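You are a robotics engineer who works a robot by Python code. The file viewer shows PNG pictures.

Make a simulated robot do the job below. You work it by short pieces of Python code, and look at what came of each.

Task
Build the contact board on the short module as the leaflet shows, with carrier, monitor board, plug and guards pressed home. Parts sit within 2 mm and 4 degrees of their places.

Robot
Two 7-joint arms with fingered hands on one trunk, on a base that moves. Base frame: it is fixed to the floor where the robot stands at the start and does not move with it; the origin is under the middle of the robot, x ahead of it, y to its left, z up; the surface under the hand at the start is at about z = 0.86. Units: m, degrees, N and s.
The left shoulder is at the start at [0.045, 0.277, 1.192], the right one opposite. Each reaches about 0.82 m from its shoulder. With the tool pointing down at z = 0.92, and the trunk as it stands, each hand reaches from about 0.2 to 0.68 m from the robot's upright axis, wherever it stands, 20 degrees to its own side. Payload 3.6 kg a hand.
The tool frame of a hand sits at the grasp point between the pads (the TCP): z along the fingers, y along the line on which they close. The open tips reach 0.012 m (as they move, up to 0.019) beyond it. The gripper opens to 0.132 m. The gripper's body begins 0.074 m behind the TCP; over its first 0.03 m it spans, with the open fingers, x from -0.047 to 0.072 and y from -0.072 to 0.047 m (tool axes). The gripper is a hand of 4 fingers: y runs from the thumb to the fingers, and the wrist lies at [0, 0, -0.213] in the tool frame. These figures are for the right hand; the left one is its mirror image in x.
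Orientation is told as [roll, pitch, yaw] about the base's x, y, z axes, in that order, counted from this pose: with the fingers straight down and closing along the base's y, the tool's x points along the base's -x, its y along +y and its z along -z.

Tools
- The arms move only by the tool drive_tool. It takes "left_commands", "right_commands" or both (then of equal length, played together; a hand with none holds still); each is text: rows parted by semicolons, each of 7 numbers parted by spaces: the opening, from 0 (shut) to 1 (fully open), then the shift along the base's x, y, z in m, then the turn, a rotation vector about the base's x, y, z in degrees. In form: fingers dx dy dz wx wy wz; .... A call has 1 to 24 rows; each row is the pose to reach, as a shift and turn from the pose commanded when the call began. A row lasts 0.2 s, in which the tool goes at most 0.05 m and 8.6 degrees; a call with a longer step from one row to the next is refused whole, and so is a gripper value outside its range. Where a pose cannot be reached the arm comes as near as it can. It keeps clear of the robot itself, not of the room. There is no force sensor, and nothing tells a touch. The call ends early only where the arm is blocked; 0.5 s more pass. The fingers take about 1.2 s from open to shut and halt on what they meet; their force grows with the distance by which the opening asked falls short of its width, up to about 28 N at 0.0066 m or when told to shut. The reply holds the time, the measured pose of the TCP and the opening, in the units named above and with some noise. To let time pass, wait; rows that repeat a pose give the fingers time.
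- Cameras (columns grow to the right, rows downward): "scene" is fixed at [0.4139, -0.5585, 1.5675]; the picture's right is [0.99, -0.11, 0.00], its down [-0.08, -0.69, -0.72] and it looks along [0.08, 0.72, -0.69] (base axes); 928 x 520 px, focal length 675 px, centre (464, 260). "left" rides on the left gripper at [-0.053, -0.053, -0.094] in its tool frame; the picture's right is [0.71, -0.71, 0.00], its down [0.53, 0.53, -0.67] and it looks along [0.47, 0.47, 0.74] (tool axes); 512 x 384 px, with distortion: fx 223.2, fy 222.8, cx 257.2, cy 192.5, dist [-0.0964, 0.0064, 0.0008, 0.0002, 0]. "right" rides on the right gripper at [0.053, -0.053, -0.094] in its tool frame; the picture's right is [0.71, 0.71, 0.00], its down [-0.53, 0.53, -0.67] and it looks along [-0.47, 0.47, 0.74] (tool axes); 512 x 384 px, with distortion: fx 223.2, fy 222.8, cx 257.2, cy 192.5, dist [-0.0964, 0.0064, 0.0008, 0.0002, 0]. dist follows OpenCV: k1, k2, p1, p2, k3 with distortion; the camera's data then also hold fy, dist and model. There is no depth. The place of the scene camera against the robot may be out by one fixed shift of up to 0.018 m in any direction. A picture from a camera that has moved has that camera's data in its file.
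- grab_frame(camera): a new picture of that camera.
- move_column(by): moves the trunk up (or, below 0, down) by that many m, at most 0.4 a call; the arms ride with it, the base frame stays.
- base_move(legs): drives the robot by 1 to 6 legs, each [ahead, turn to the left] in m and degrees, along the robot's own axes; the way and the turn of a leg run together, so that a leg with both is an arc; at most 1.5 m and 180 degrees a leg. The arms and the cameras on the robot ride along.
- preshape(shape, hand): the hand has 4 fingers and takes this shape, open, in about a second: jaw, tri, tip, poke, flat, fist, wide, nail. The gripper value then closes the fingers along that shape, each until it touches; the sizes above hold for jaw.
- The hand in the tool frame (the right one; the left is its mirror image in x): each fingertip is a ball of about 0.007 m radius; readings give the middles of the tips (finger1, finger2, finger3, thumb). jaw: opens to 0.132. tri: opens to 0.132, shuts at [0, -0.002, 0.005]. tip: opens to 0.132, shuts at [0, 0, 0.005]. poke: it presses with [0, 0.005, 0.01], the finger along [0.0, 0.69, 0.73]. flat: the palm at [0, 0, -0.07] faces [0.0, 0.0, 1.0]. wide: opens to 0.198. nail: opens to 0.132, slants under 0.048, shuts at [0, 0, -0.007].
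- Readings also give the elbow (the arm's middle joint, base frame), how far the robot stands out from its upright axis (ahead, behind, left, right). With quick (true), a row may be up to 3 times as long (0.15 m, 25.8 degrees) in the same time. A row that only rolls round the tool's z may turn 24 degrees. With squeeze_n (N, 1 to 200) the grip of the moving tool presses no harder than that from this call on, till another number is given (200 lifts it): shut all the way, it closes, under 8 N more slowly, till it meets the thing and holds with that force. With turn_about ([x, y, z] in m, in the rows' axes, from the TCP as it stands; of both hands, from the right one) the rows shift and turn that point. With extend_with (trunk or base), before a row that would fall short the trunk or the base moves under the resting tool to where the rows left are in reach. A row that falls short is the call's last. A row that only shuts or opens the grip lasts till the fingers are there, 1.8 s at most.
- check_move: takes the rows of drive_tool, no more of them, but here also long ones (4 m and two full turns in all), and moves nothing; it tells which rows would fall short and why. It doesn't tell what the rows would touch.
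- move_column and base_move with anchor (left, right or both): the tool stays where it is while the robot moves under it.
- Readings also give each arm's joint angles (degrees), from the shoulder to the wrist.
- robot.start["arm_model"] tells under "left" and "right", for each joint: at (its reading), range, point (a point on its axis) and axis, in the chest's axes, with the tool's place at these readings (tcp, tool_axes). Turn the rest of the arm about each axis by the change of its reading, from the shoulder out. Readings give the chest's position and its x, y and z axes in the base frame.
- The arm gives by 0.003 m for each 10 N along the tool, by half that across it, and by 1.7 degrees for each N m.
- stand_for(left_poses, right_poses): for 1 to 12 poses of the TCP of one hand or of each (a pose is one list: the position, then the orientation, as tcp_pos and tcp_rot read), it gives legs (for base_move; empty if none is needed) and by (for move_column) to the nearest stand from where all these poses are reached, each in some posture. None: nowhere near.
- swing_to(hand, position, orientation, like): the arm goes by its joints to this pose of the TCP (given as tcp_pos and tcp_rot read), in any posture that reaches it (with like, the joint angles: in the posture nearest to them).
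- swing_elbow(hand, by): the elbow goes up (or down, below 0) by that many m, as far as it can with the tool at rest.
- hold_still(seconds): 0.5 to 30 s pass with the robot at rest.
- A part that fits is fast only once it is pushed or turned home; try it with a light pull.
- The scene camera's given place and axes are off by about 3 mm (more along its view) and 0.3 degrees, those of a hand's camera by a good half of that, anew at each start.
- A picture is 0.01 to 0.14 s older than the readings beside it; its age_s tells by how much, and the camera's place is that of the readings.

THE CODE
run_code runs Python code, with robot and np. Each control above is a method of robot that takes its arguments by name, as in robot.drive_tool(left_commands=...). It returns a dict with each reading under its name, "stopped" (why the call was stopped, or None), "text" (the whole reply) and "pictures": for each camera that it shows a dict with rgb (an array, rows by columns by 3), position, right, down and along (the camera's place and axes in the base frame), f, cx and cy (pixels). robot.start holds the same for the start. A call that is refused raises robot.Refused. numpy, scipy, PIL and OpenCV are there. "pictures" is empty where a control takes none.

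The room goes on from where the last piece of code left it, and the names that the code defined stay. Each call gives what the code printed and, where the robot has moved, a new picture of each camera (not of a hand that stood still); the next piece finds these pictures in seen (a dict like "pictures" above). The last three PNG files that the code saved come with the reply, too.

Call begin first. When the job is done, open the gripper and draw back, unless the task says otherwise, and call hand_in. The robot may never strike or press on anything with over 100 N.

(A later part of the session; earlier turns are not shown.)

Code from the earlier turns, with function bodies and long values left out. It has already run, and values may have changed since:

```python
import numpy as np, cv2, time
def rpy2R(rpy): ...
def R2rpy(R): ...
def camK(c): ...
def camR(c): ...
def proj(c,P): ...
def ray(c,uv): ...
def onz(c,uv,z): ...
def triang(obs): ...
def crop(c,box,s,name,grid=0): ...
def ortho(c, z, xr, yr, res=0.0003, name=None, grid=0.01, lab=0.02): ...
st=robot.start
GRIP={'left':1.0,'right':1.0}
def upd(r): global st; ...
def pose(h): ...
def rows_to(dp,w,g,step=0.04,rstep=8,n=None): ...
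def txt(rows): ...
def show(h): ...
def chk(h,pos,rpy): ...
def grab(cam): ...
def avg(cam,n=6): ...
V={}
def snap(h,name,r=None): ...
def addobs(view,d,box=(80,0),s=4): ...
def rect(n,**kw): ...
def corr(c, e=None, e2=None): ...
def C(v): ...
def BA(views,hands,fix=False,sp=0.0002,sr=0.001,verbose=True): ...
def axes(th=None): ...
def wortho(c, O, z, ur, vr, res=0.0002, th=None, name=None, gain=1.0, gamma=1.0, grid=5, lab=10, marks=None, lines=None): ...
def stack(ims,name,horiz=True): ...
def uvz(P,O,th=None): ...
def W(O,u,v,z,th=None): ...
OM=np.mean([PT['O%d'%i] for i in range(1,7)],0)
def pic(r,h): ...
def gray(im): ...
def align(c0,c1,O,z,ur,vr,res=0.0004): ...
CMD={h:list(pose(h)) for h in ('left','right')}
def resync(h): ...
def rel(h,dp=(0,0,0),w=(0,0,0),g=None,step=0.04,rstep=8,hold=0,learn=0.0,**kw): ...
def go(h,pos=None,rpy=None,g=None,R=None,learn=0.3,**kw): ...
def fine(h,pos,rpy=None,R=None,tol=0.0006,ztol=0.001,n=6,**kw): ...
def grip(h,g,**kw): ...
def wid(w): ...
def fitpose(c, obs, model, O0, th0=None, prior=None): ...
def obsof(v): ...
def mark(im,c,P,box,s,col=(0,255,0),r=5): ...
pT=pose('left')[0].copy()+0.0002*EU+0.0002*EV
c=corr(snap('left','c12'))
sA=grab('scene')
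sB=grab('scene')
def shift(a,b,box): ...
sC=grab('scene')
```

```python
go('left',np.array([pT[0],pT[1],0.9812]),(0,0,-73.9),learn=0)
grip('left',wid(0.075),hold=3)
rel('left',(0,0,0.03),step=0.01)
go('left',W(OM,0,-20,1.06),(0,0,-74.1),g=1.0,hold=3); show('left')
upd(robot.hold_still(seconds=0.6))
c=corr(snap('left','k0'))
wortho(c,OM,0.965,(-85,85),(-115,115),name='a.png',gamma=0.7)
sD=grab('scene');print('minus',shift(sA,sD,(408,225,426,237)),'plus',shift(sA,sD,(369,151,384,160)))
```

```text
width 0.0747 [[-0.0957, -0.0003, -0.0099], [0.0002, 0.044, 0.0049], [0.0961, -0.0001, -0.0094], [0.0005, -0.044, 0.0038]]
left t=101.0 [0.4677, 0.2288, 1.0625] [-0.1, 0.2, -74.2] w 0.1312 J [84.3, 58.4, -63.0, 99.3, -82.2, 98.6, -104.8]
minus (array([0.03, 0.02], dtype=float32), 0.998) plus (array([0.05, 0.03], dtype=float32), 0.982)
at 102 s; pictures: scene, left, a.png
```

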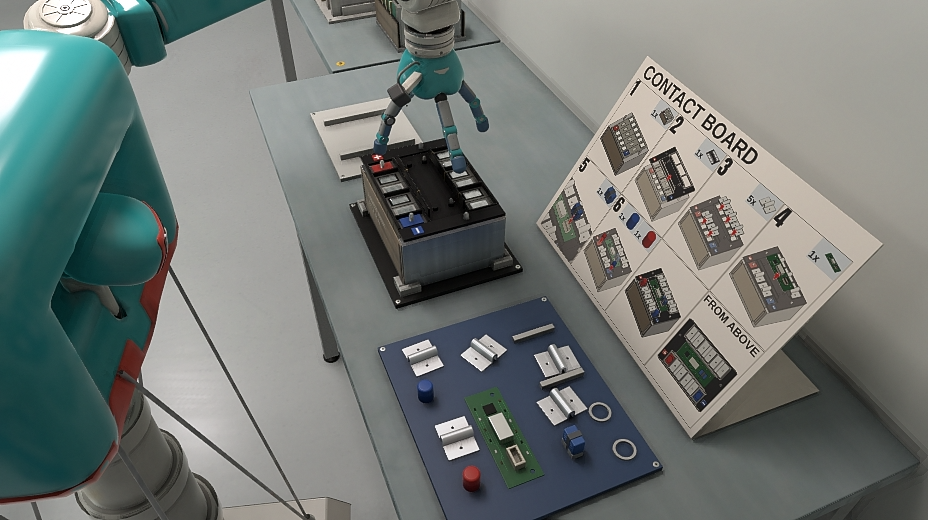

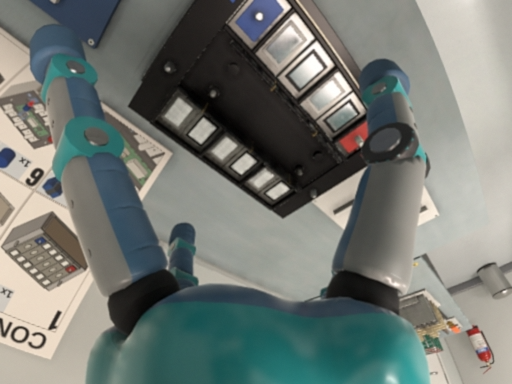

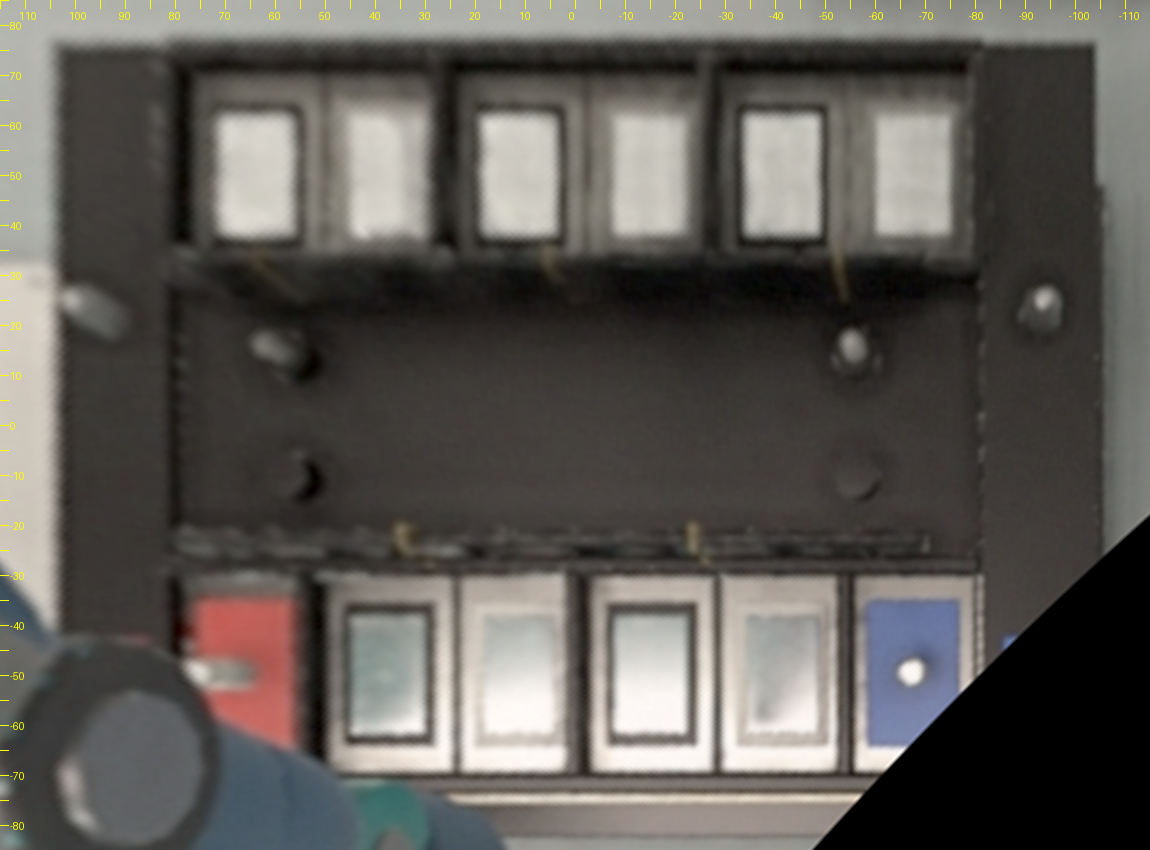

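```python
go('left',(0.33,0.42,1.12),(0,0,-30)); show('left')
for shape in ['tip','nail']:
    r=upd(robot.preshape(shape=shape,hand='right')); print(shape,r['right_grip_width'],r['right_fingertips'])
    for g in [0.36,0.25,0.15,0.08,0.0]:
        r=rel('right',g=g,hold=4); print(g,r['right_grip_width'],r['right_fingertips'])
    r=upd(robot.hold_still(seconds=1.5)); print('wait',r['right_grip_width'],r['right_fingertips'])
    if shape=='tip': a=snap('right','tipshut')
    else: b=snap('right','nailshut')
    GRIP['right']=1.0
stack([crop(a,(0,0,512,384),1.5,'t.png'),crop(b,(0,0,512,384),1.5,'t.png')],'a.png')
poses=[[0.42,0,0.875,0,0,-164],[0.595,-0.027,0.875,0,0,-74],[0.587,-0.095,0.875,0,0,-74],[0.59,-0.16,0.885,0,0,-74],[0.465,-0.19,0.88,0,0,-164],
       [0.4954,0.313,0.975,0,0,-164],[0.4954,0.313,1.05,0,0,-164],[0.395,0.298,0.985,0,0,-164],[0.4615,0.2478,0.98,0,0,-74],[0.59,-0.16,1.05,0,0,-74]]
print(robot.stand_for(right_poses=poses))
```

```text
left t=103.5 [0.33, 0.4185, 1.1188] [-0.1, 0.0, -29.7] w 0.1312 J [78.1, 104.4, -56.8, 120.1, -65.9, 97.5, -82.1]
tip 0.1318 [[0.0946, 0.0007, -0.0077], [-0.0011, 0.0717, 0.0055], [-0.0943, -0.0003, -0.0078], [0.0004, -0.0735, 0.005]]
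0.36 0.0469 [[0.0929, 0.0, -0.0075], [-0.0004, 0.0299, 0.0048], [-0.0929, -0.0004, -0.0058], [0.0005, -0.0301, 0.005]]
0.25 0.0329 [[0.0923, -0.0003, -0.0062], [0.0005, 0.0248, 0.0049], [-0.0916, -0.0002, -0.0058], [0.0006, -0.0225, 0.0048]]
0.15 0.0195 [[0.0926, 0.0, -0.006], [0.0007, 0.0157, 0.0054], [-0.0918, 0.0008, -0.0049], [0.0, -0.0172, 0.0046]]
0.08 0.0116 [[0.0963, 0.0003, -0.0096], [-0.0002, 0.012, 0.0049], [-0.0935, 0.0006, -0.0075], [0.0003, -0.0124, 0.0044]]
0.0 0.0 [[0.0822, -0.0001, -0.0004], [0.0007, 0.0028, 0.0049], [-0.0825, 0.0001, 0.0005], [0.0003, -0.004, 0.0041]]
wait 0.0 [[0.0748, 0.0, 0.004], [0.0007, 0.0028, 0.0049], [-0.0766, -0.0001, 0.0039], [0.0003, -0.004, 0.0041]]
nail 0.1314 [[0.0957, -0.0006, -0.0088], [0.0004, 0.066, 0.0077], [-0.0898, 0.0001, -0.0034], [0.0006, -0.0702, 0.0069]]
0.36 0.0481 [[0.0918, 0.0006, -0.006], [-0.0006, 0.0302, -0.0072], [-0.0951, -0.0006, -0.008], [-0.0006, -0.0294, -0.0068]]
0.25 0.0328 [[0.0946, 0.0002, -0.0079], [-0.0001, 0.023, -0.0071], [-0.0957, 0.0005, -0.0105], [-0.0002, -0.0238, -0.0074]]
0.15 0.0193 [[0.0956, -0.0001, -0.0089], [0.0004, 0.016, -0.0071], [-0.0922, -0.0005, -0.0051], [0.0007, -0.0168, -0.0068]]
0.08 0.0102 [[0.0954, 0.0006, -0.0108], [0.0002, 0.0118, -0.007], [-0.0957, -0.0004, -0.009], [0.0002, -0.012, -0.0063]]
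0.0 0.0002 [[0.0828, 0.0, 0.0002], [-0.0006, 0.0053, -0.0071], [-0.084, -0.0003, -0.0003], [0.0, -0.0022, -0.007]]
wait 0.0002 [[0.0764, 0.0002, 0.0039], [-0.0006, 0.0053, -0.0071], [-0.0756, 0.0002, 0.004], [0.0, -0.0022, -0.007]]
{'stopped': None, 'text': 'legs: [[0.0, 56.3], [0.2704, 0.0], [0.0, -56.3]]\nby: 0.0', 'legs': [[0.0, 56.3], [0.2704, 0.0], [0.0, -56.3]], 'by': 0.0, 'pictures': {}}
at 130 s; pictures: scene, right, left, t.png, a.png
```

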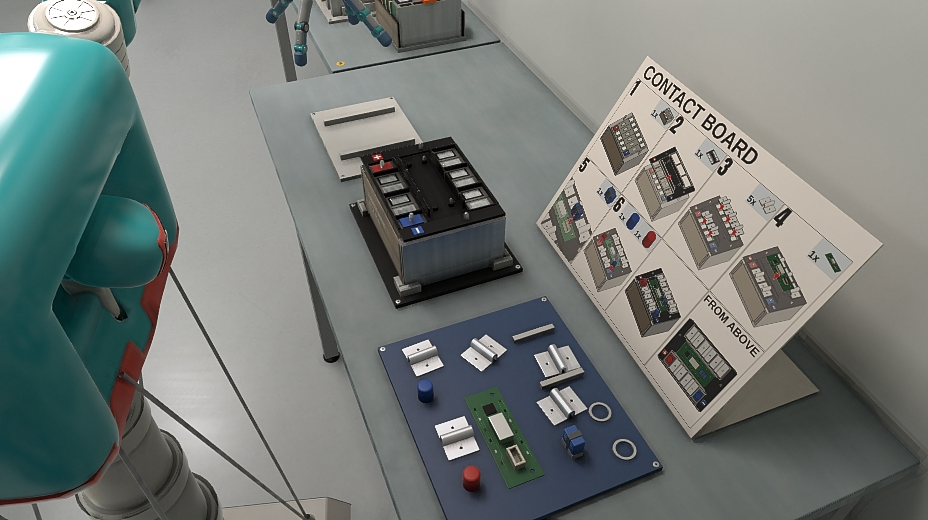

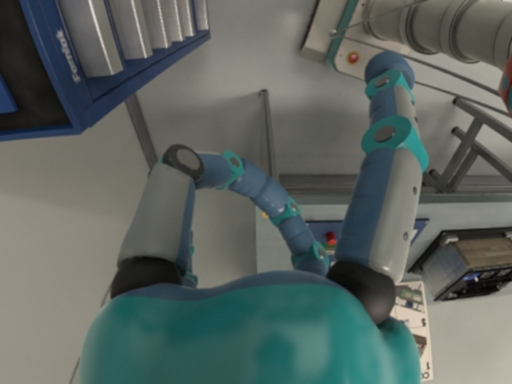

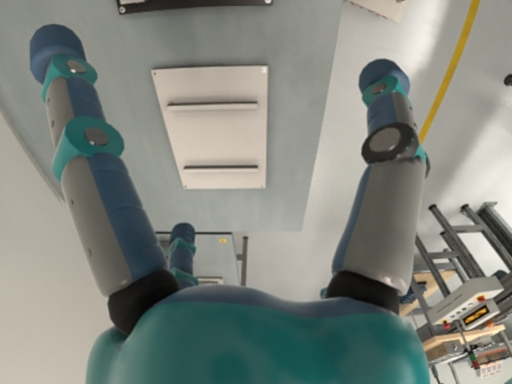

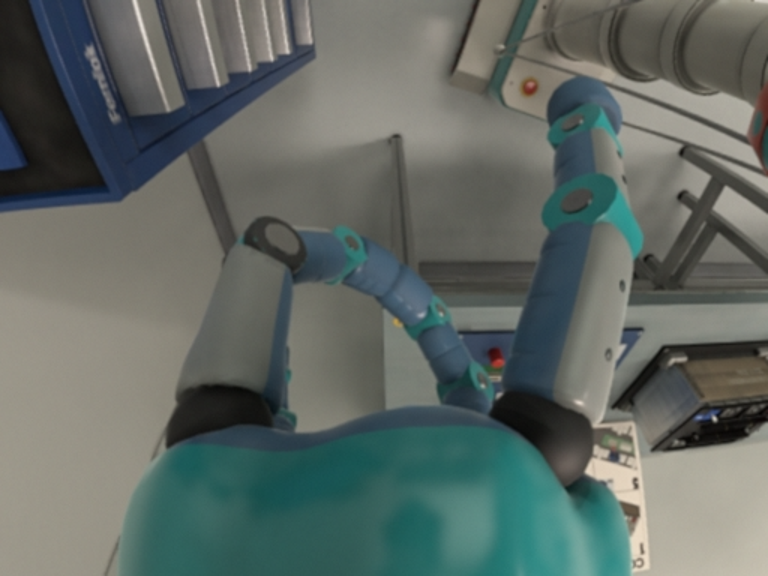

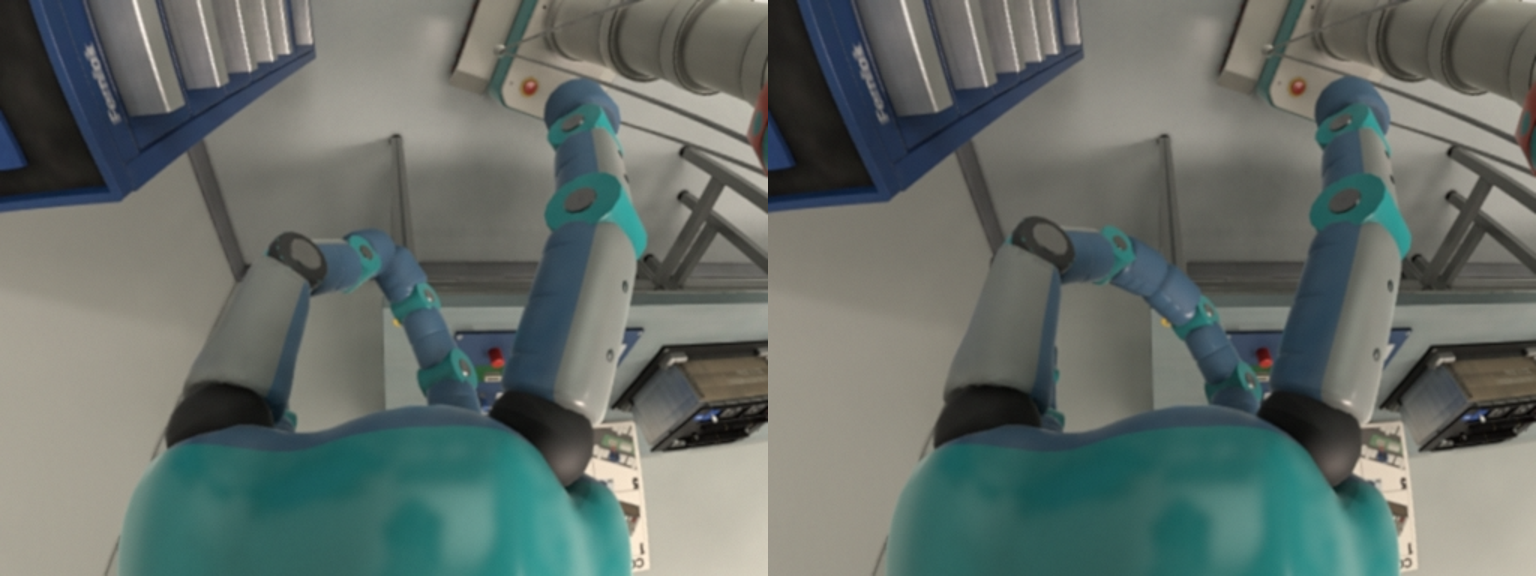

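```python
r=upd(robot.preshape(shape='tip',hand='right')); GRIP['right']=1.0
for g in [0.06,0.04,0.025,0.01]:
    r=rel('right',g=g,hold=4); r=upd(robot.hold_still(seconds=1.5)); print(g,r['right_grip_width'],r['right_fingertips'])
rel('right',g=0.5)
r=upd(robot.base_move(legs=[[0,90],[0.21,0],[0,-74]])); print(r['text'])
resync('left'); resync('right')
```

```text
0.06 0.0088 [[0.0904, -0.0002, -0.0036], [-0.0011, 0.0102, 0.0046], [-0.0945, -0.0003, -0.0082], [0.0001, -0.0105, 0.0048]]
0.04 0.0054 [[0.0957, 0.0, -0.009], [0.0004, 0.0087, 0.0047], [-0.0958, -0.0002, -0.0095], [0.0003, -0.0089, 0.0056]]
0.025 0.0032 [[0.0958, -0.0003, -0.0091], [0.0004, 0.0087, 0.0048], [-0.0963, 0.0002, -0.0091], [-0.0007, -0.0085, 0.0049]]
0.01 0.0 [[0.0753, -0.0001, 0.0037], [0.0005, 0.0051, 0.0065], [-0.0746, 0.0006, 0.0052], [-0.0006, -0.0003, 0.0042]]
time: 157.1
left_tcp_pos: [0.1999, 0.7074, 1.1193]
left_tcp_rot: [0.1, -0.1, -14.1]
left_grip_width: 0.1312
left_shape: tip
left_fingertips: [[-0.0963, -0.0003, -0.0103], [0.0001, 0.0734, 0.0051], [0.0972, -0.0006, -0.0106], [-0.0004, -0.0718, 0.0052]]
left_joint angles: [77.9, 104.5, -56.7, 120.1, -66.0, 97.4, -82.3]
left_elbow: [-0.0735, 0.7884, 1.2843]
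right_tcp_pos: [0.3041, -0.1404, 1.0833]
right_tcp_rot: [0.0, 0.0, -14.1]
right_grip_width: 0.0661
right_shape: tip
right_fingertips: [[0.0953, 0.0001, -0.0088], [0.0013, 0.0398, 0.0052], [-0.096, 0.0006, -0.0092], [-0.0002, -0.0402, 0.0053]]
right_joint angles: [43.6, 146.9, -42.1, 143.7, -49.4, 66.1, 136.7]
right_elbow: [0.0627, -0.2689, 1.3955]
trunk travel left (down, up): [-0.448, 0.228]
robot x, y, heading: [0.0003, 0.2145, 15.8]
stands out: [0.425, 0.25, 0.647, 0.552]
chest position: [0.003, 0.213, 1.1723]
chest axes: [[0.9617, 0.2732, -0.0212], [-0.2732, 0.9619, 0.0], [0.0204, 0.0058, 0.9998]]
at 157 s; pictures: scene, right, left
```

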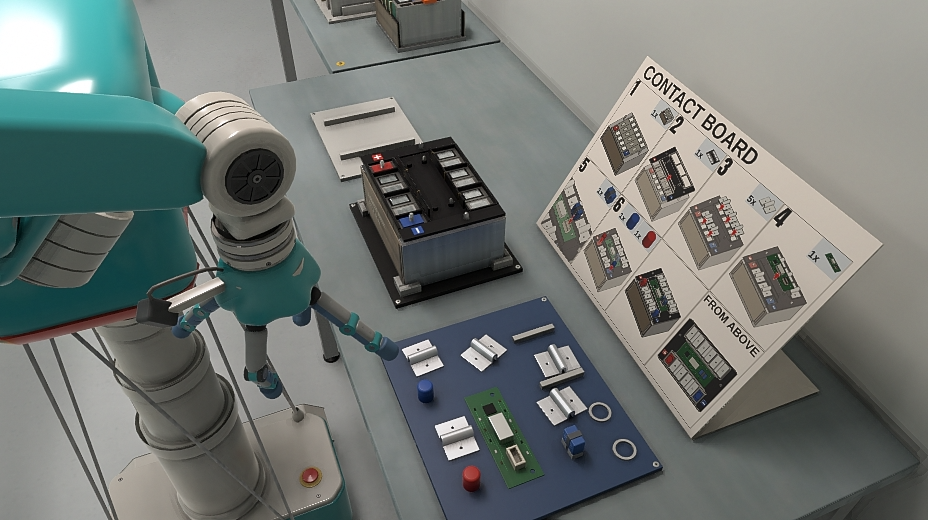

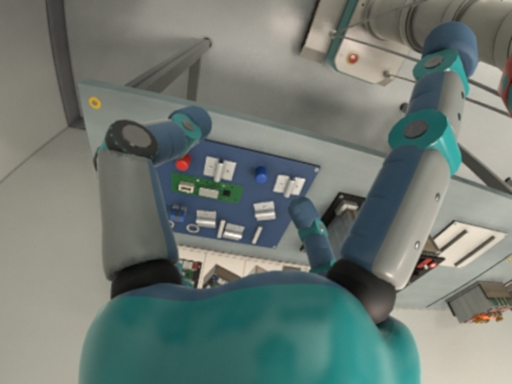

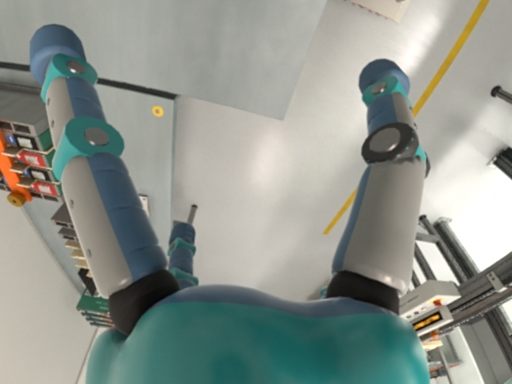

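```python
OT=np.array([0.52,-0.085,0.865])
def look(h,name,pos,yaw,rp=(0,0),g=None):
    go(h,pos,(rp[0],rp[1],yaw),g=g); upd(robot.hold_still(seconds=0.6)); show(h); return corr(snap(h,name))
go('right',(0.45,-0.1,1.08),(0,0,-40),g=1.0)
look('right','t0',W(OT,-25,25,1.02),-74.1)
look('right','t1',W(OT,0,25,1.02),-164.1)
look('right','t2',W(OT,0,-25,1.02),-254.1)
for n,f in (('t0','a.png'),('t1','b.png'),('t2','c.png')): crop(V[n],(80,0,430,300),4,f,20)
```

```text
LARGE ERR [-0.0211 -0.021   0.0344] time: 160.2
left_tcp_pos: [0.2011, 0.7064, 1.1184]
left_tcp_rot: [0.1, 0.0, -14.1]
left_grip_width: 0.1312
left_shape: tip
left_fingertips: [[-0.0963, -0.0003, -0.0103], [0.0001, 0.0734, 0.0051], [0.0972, -0.0006, -0.0106], [-0.0004, -0.0718, 0.0052]]
left_joint angles: [77.9, 104.5, -56.7, 120.1, -
right t=160.8 [0.4681, -0.089, 1.0543] [-0.1, 0.1, -53.5] w 0.131 J [-20.6, 146.4, 7.0, 111.0, -40.4, 56.3, 173.0]
LARGE ERR [-0.0453 -0.0288  0.0345] time: 161.3
left_tcp_pos: [0.2012, 0.7063, 1.1184]
left_tcp_rot: [0.1, 0.0, -14.1]
left_grip_width: 0.1312
left_shape: tip
left_fingertips: [[-0.0963, -0.0003, -0.0103], [0.0001, 0.0734, 0.0051], [0.0972, -0.0006, -0.0106], [-0.0004, -0.0718, 0.0052]]
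left_joint angles: [77.9, 104.5, -56.7, 120.1, -
right t=161.9 [0.4679, -0.0898, 1.0545] [0.3, 0.5, -53.9] w 0.131 J [-20.4, 146.0, 6.8, 110.8, -40.2, 56.3, 173.1]
right t=167.0 [0.5291, -0.1072, 1.0209] [-0.1, 0.2, 105.6] w 0.131 J [-51.5, 135.6, 39.3, 94.8, -57.0, 66.4, 17.7]
at 167 s; pictures: scene, right, a.png, b.png, c.png
```

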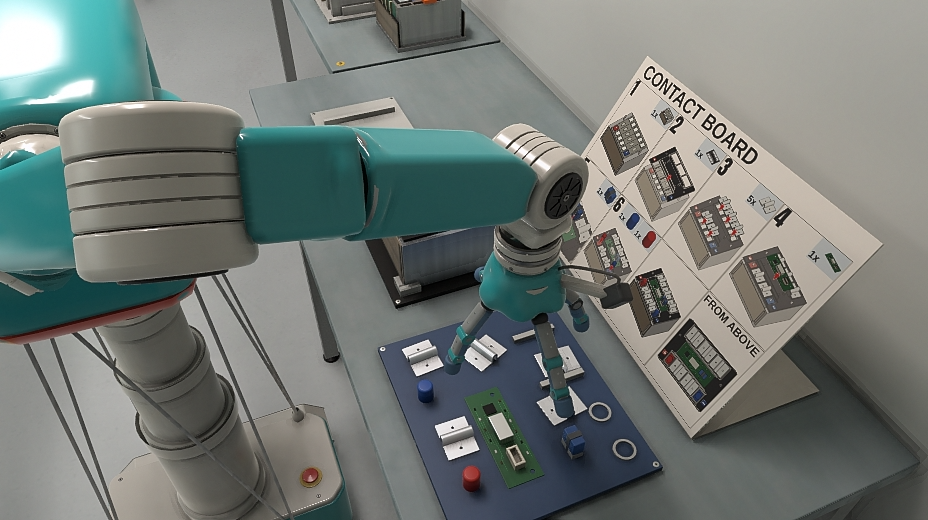

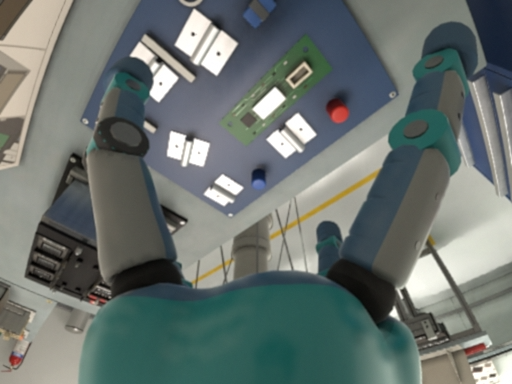

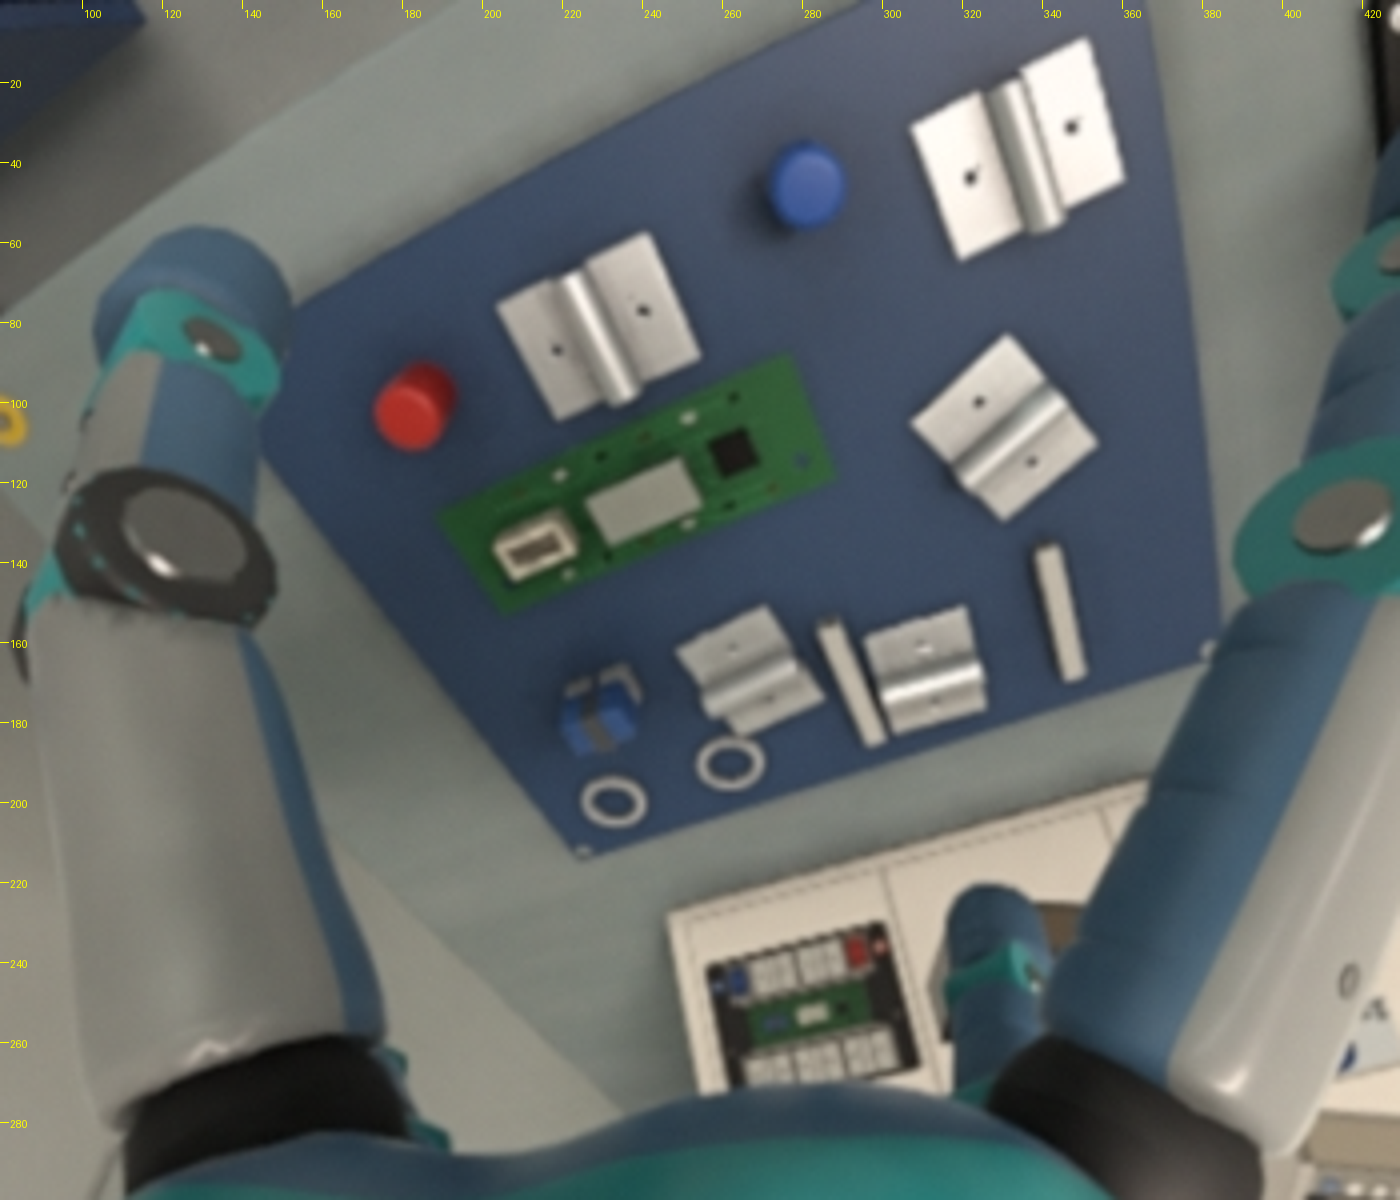

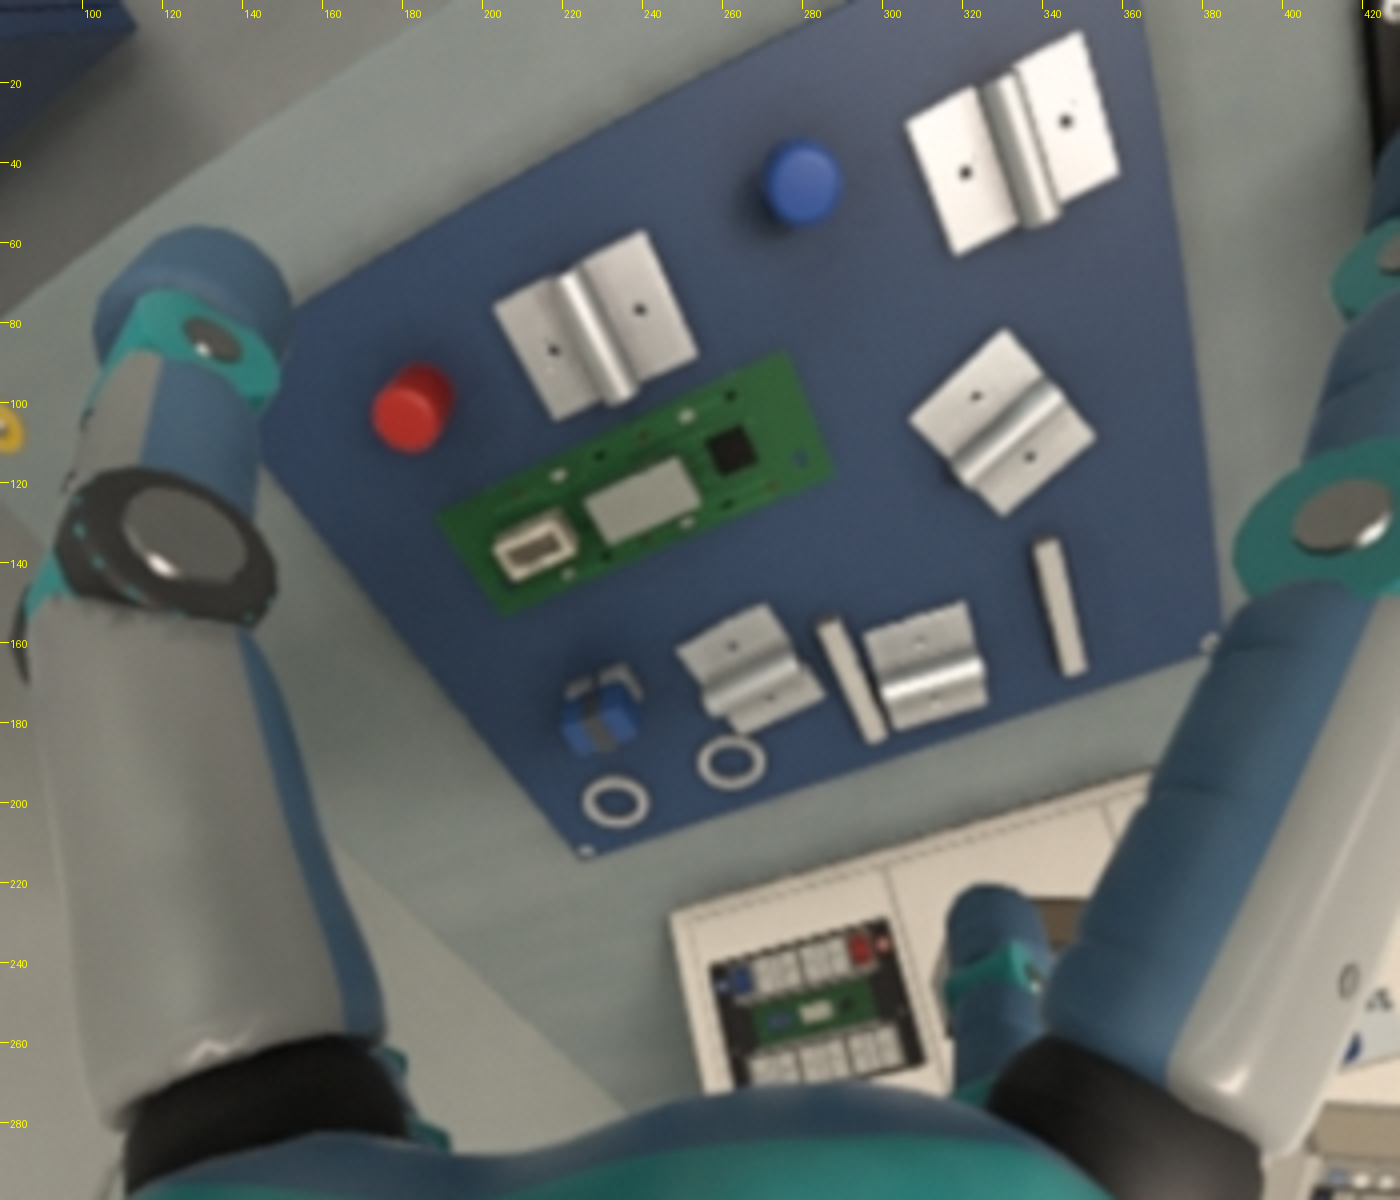

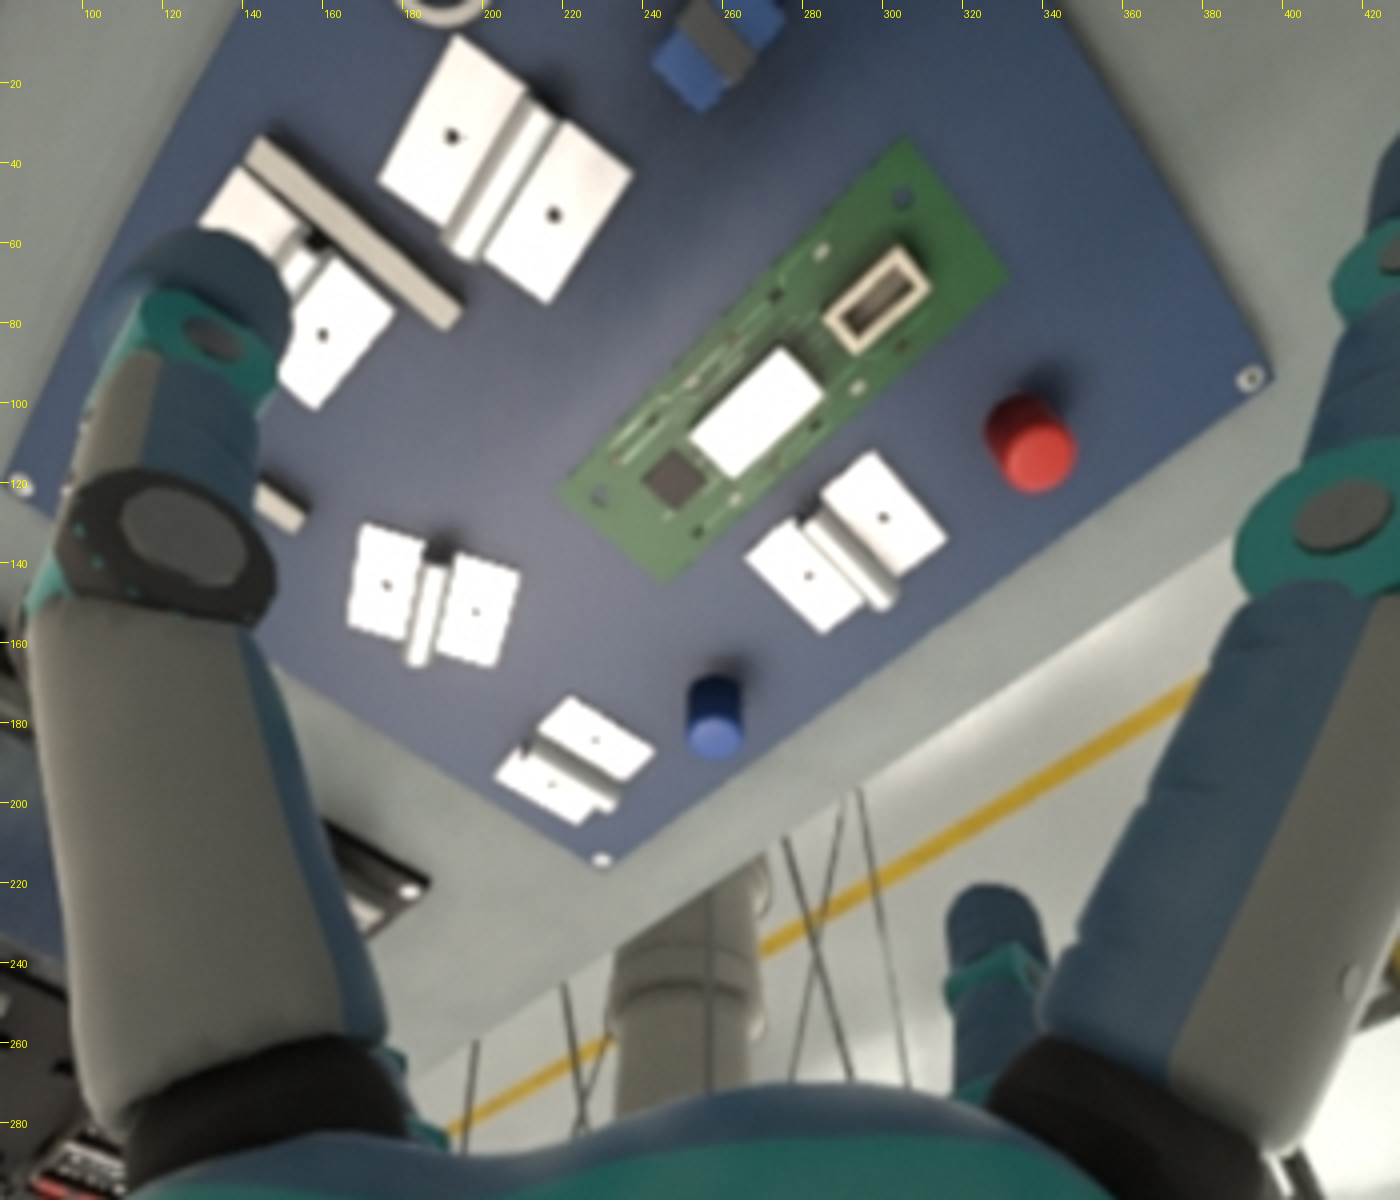

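```python
r=go('right',(0.46,-0.08,1.12),(0,0,106)); show('right')
r=upd(robot.swing_to(hand='right',position=[0.44,-0.06,1.12],orientation=[0,0,106],like=[85,75,-60,105,-75,95,40])); print(r['text']); resync('right')
```

```text
right t=168.2 [0.4617, -0.0801, 1.1204] [-0.2, 0.2, 105.6] w 0.131 J [-29.8, 127.5, 40.5, 107.0, -56.4, 83.6, 29.5]
time: 172.4
left_tcp_pos: [0.2009, 0.7063, 1.1184]
left_tcp_rot: [0.1, 0.0, -14.1]
left_grip_width: 0.1312
left_shape: tip
left_fingertips: [[-0.0963, -0.0003, -0.0103], [0.0001, 0.0734, 0.0051], [0.0972, -0.0006, -0.0106], [-0.0004, -0.0718, 0.0052]]
left_joint angles: [77.8, 104.5, -56.8, 120.2, -66.1, 97.1, -82.3]
left_elbow: [-0.074, 0.7854, 1.2842]
right_tcp_pos: [0.4398, -0.0595, 1.1196]
right_tcp_rot: [0.2, 0.0, 106.2]
right_grip_width: 0.131
right_shape: tip
right_fingertips: [[0.0953, 0.0001, -0.0088], [-0.0002, 0.0728, 0.0056], [-0.096, 0.0006, -0.0092], [0.0003, -0.0731, 0.0052]]
right_joint angles: [78.2, 95.6, -53.7, 119.1, -67.4, 100.0, 45.4]
right_elbow: [0.2821, -0.2967, 1.2722]
trunk travel left (down, up): [-0.448, 0.228]
robot x, y, heading: [0.0003, 0.2145, 15.8]
stands out: [0.431, 0.254, 0.647, 0.637]
chest position: [0.0048, 0.213, 1.172]
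chest axes: [[0.9617, 0.2732, -0.0218], [-0.2733, 0.9619, 0.0], [0.0209, 0.0059, 0.9998]]
at 172 s; pictures: scene, right
```

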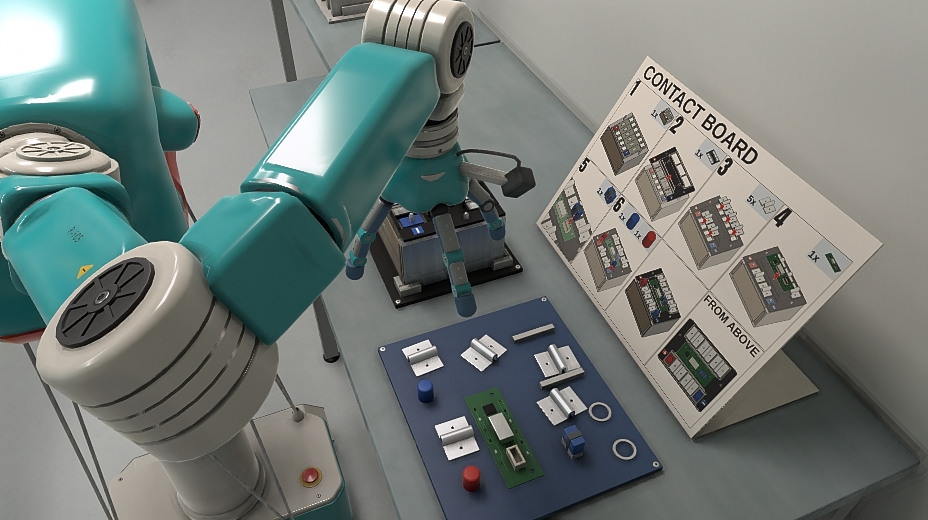

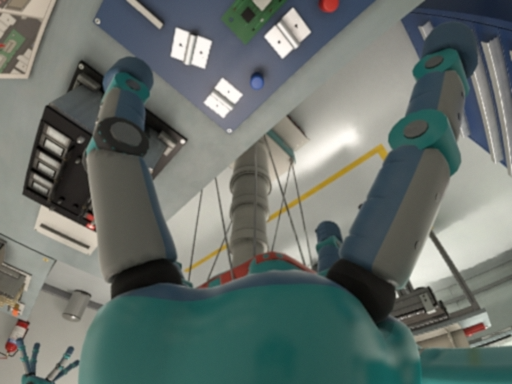

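```python
def curyaw(h):
    y=R2rpy(CMD[h][1])[2]
    return (y+30)%360-30 if h=='right' else (y+230)%360-230
def goy(h,pos,yaw,rp=(0,0),**kw):
    y0=curyaw(h)
    if abs(yaw-y0)>150:
        r=go(h,(CMD[h][0]+np.array(pos))/2,(rp[0],rp[1],(y0+yaw)/2),**kw)
    return go(h,pos,(rp[0],rp[1],yaw),**kw)
def look(h,name,pos,yaw,rp=(0,0),g=None):
    goy(h,pos,yaw,rp,g=g); upd(robot.hold_still(seconds=0.6)); show(h); return corr(snap(h,name))
look('right','t3',W(OT,-10,-20,1.02),15.9)
look('right','t4',W(OT,10,25,1.02),195.9)
look('right','t5',W(OT,-10,25,1.02),285.9)
for n,f in (('t3','a.png'),('t4','b.png'),('t5','c.png')): crop(V[n],(80,0,430,300),4,f,20)
```

```text
right t=176.6 [0.515, -0.1088, 1.0204] [0.0, 0.2, 16.0] w 0.131 J [69.4, 92.8, -65.2, 106.4, -79.1, 86.5, 119.9]
right t=182.9 [0.5234, -0.059, 1.0207] [-0.1, -0.1, -164.4] w 0.131 J [69.6, 84.6, -60.6, 105.6, -81.5, 90.7, -52.3]
right t=186.2 [0.5032, -0.0617, 1.021] [-0.4, -0.2, -74.5] w 0.131 J [67.5, 87.3, -58.1, 110.3, -80.7, 91.0, -140.3]
at 186 s; pictures: scene, right, a.png, b.png, c.png
```

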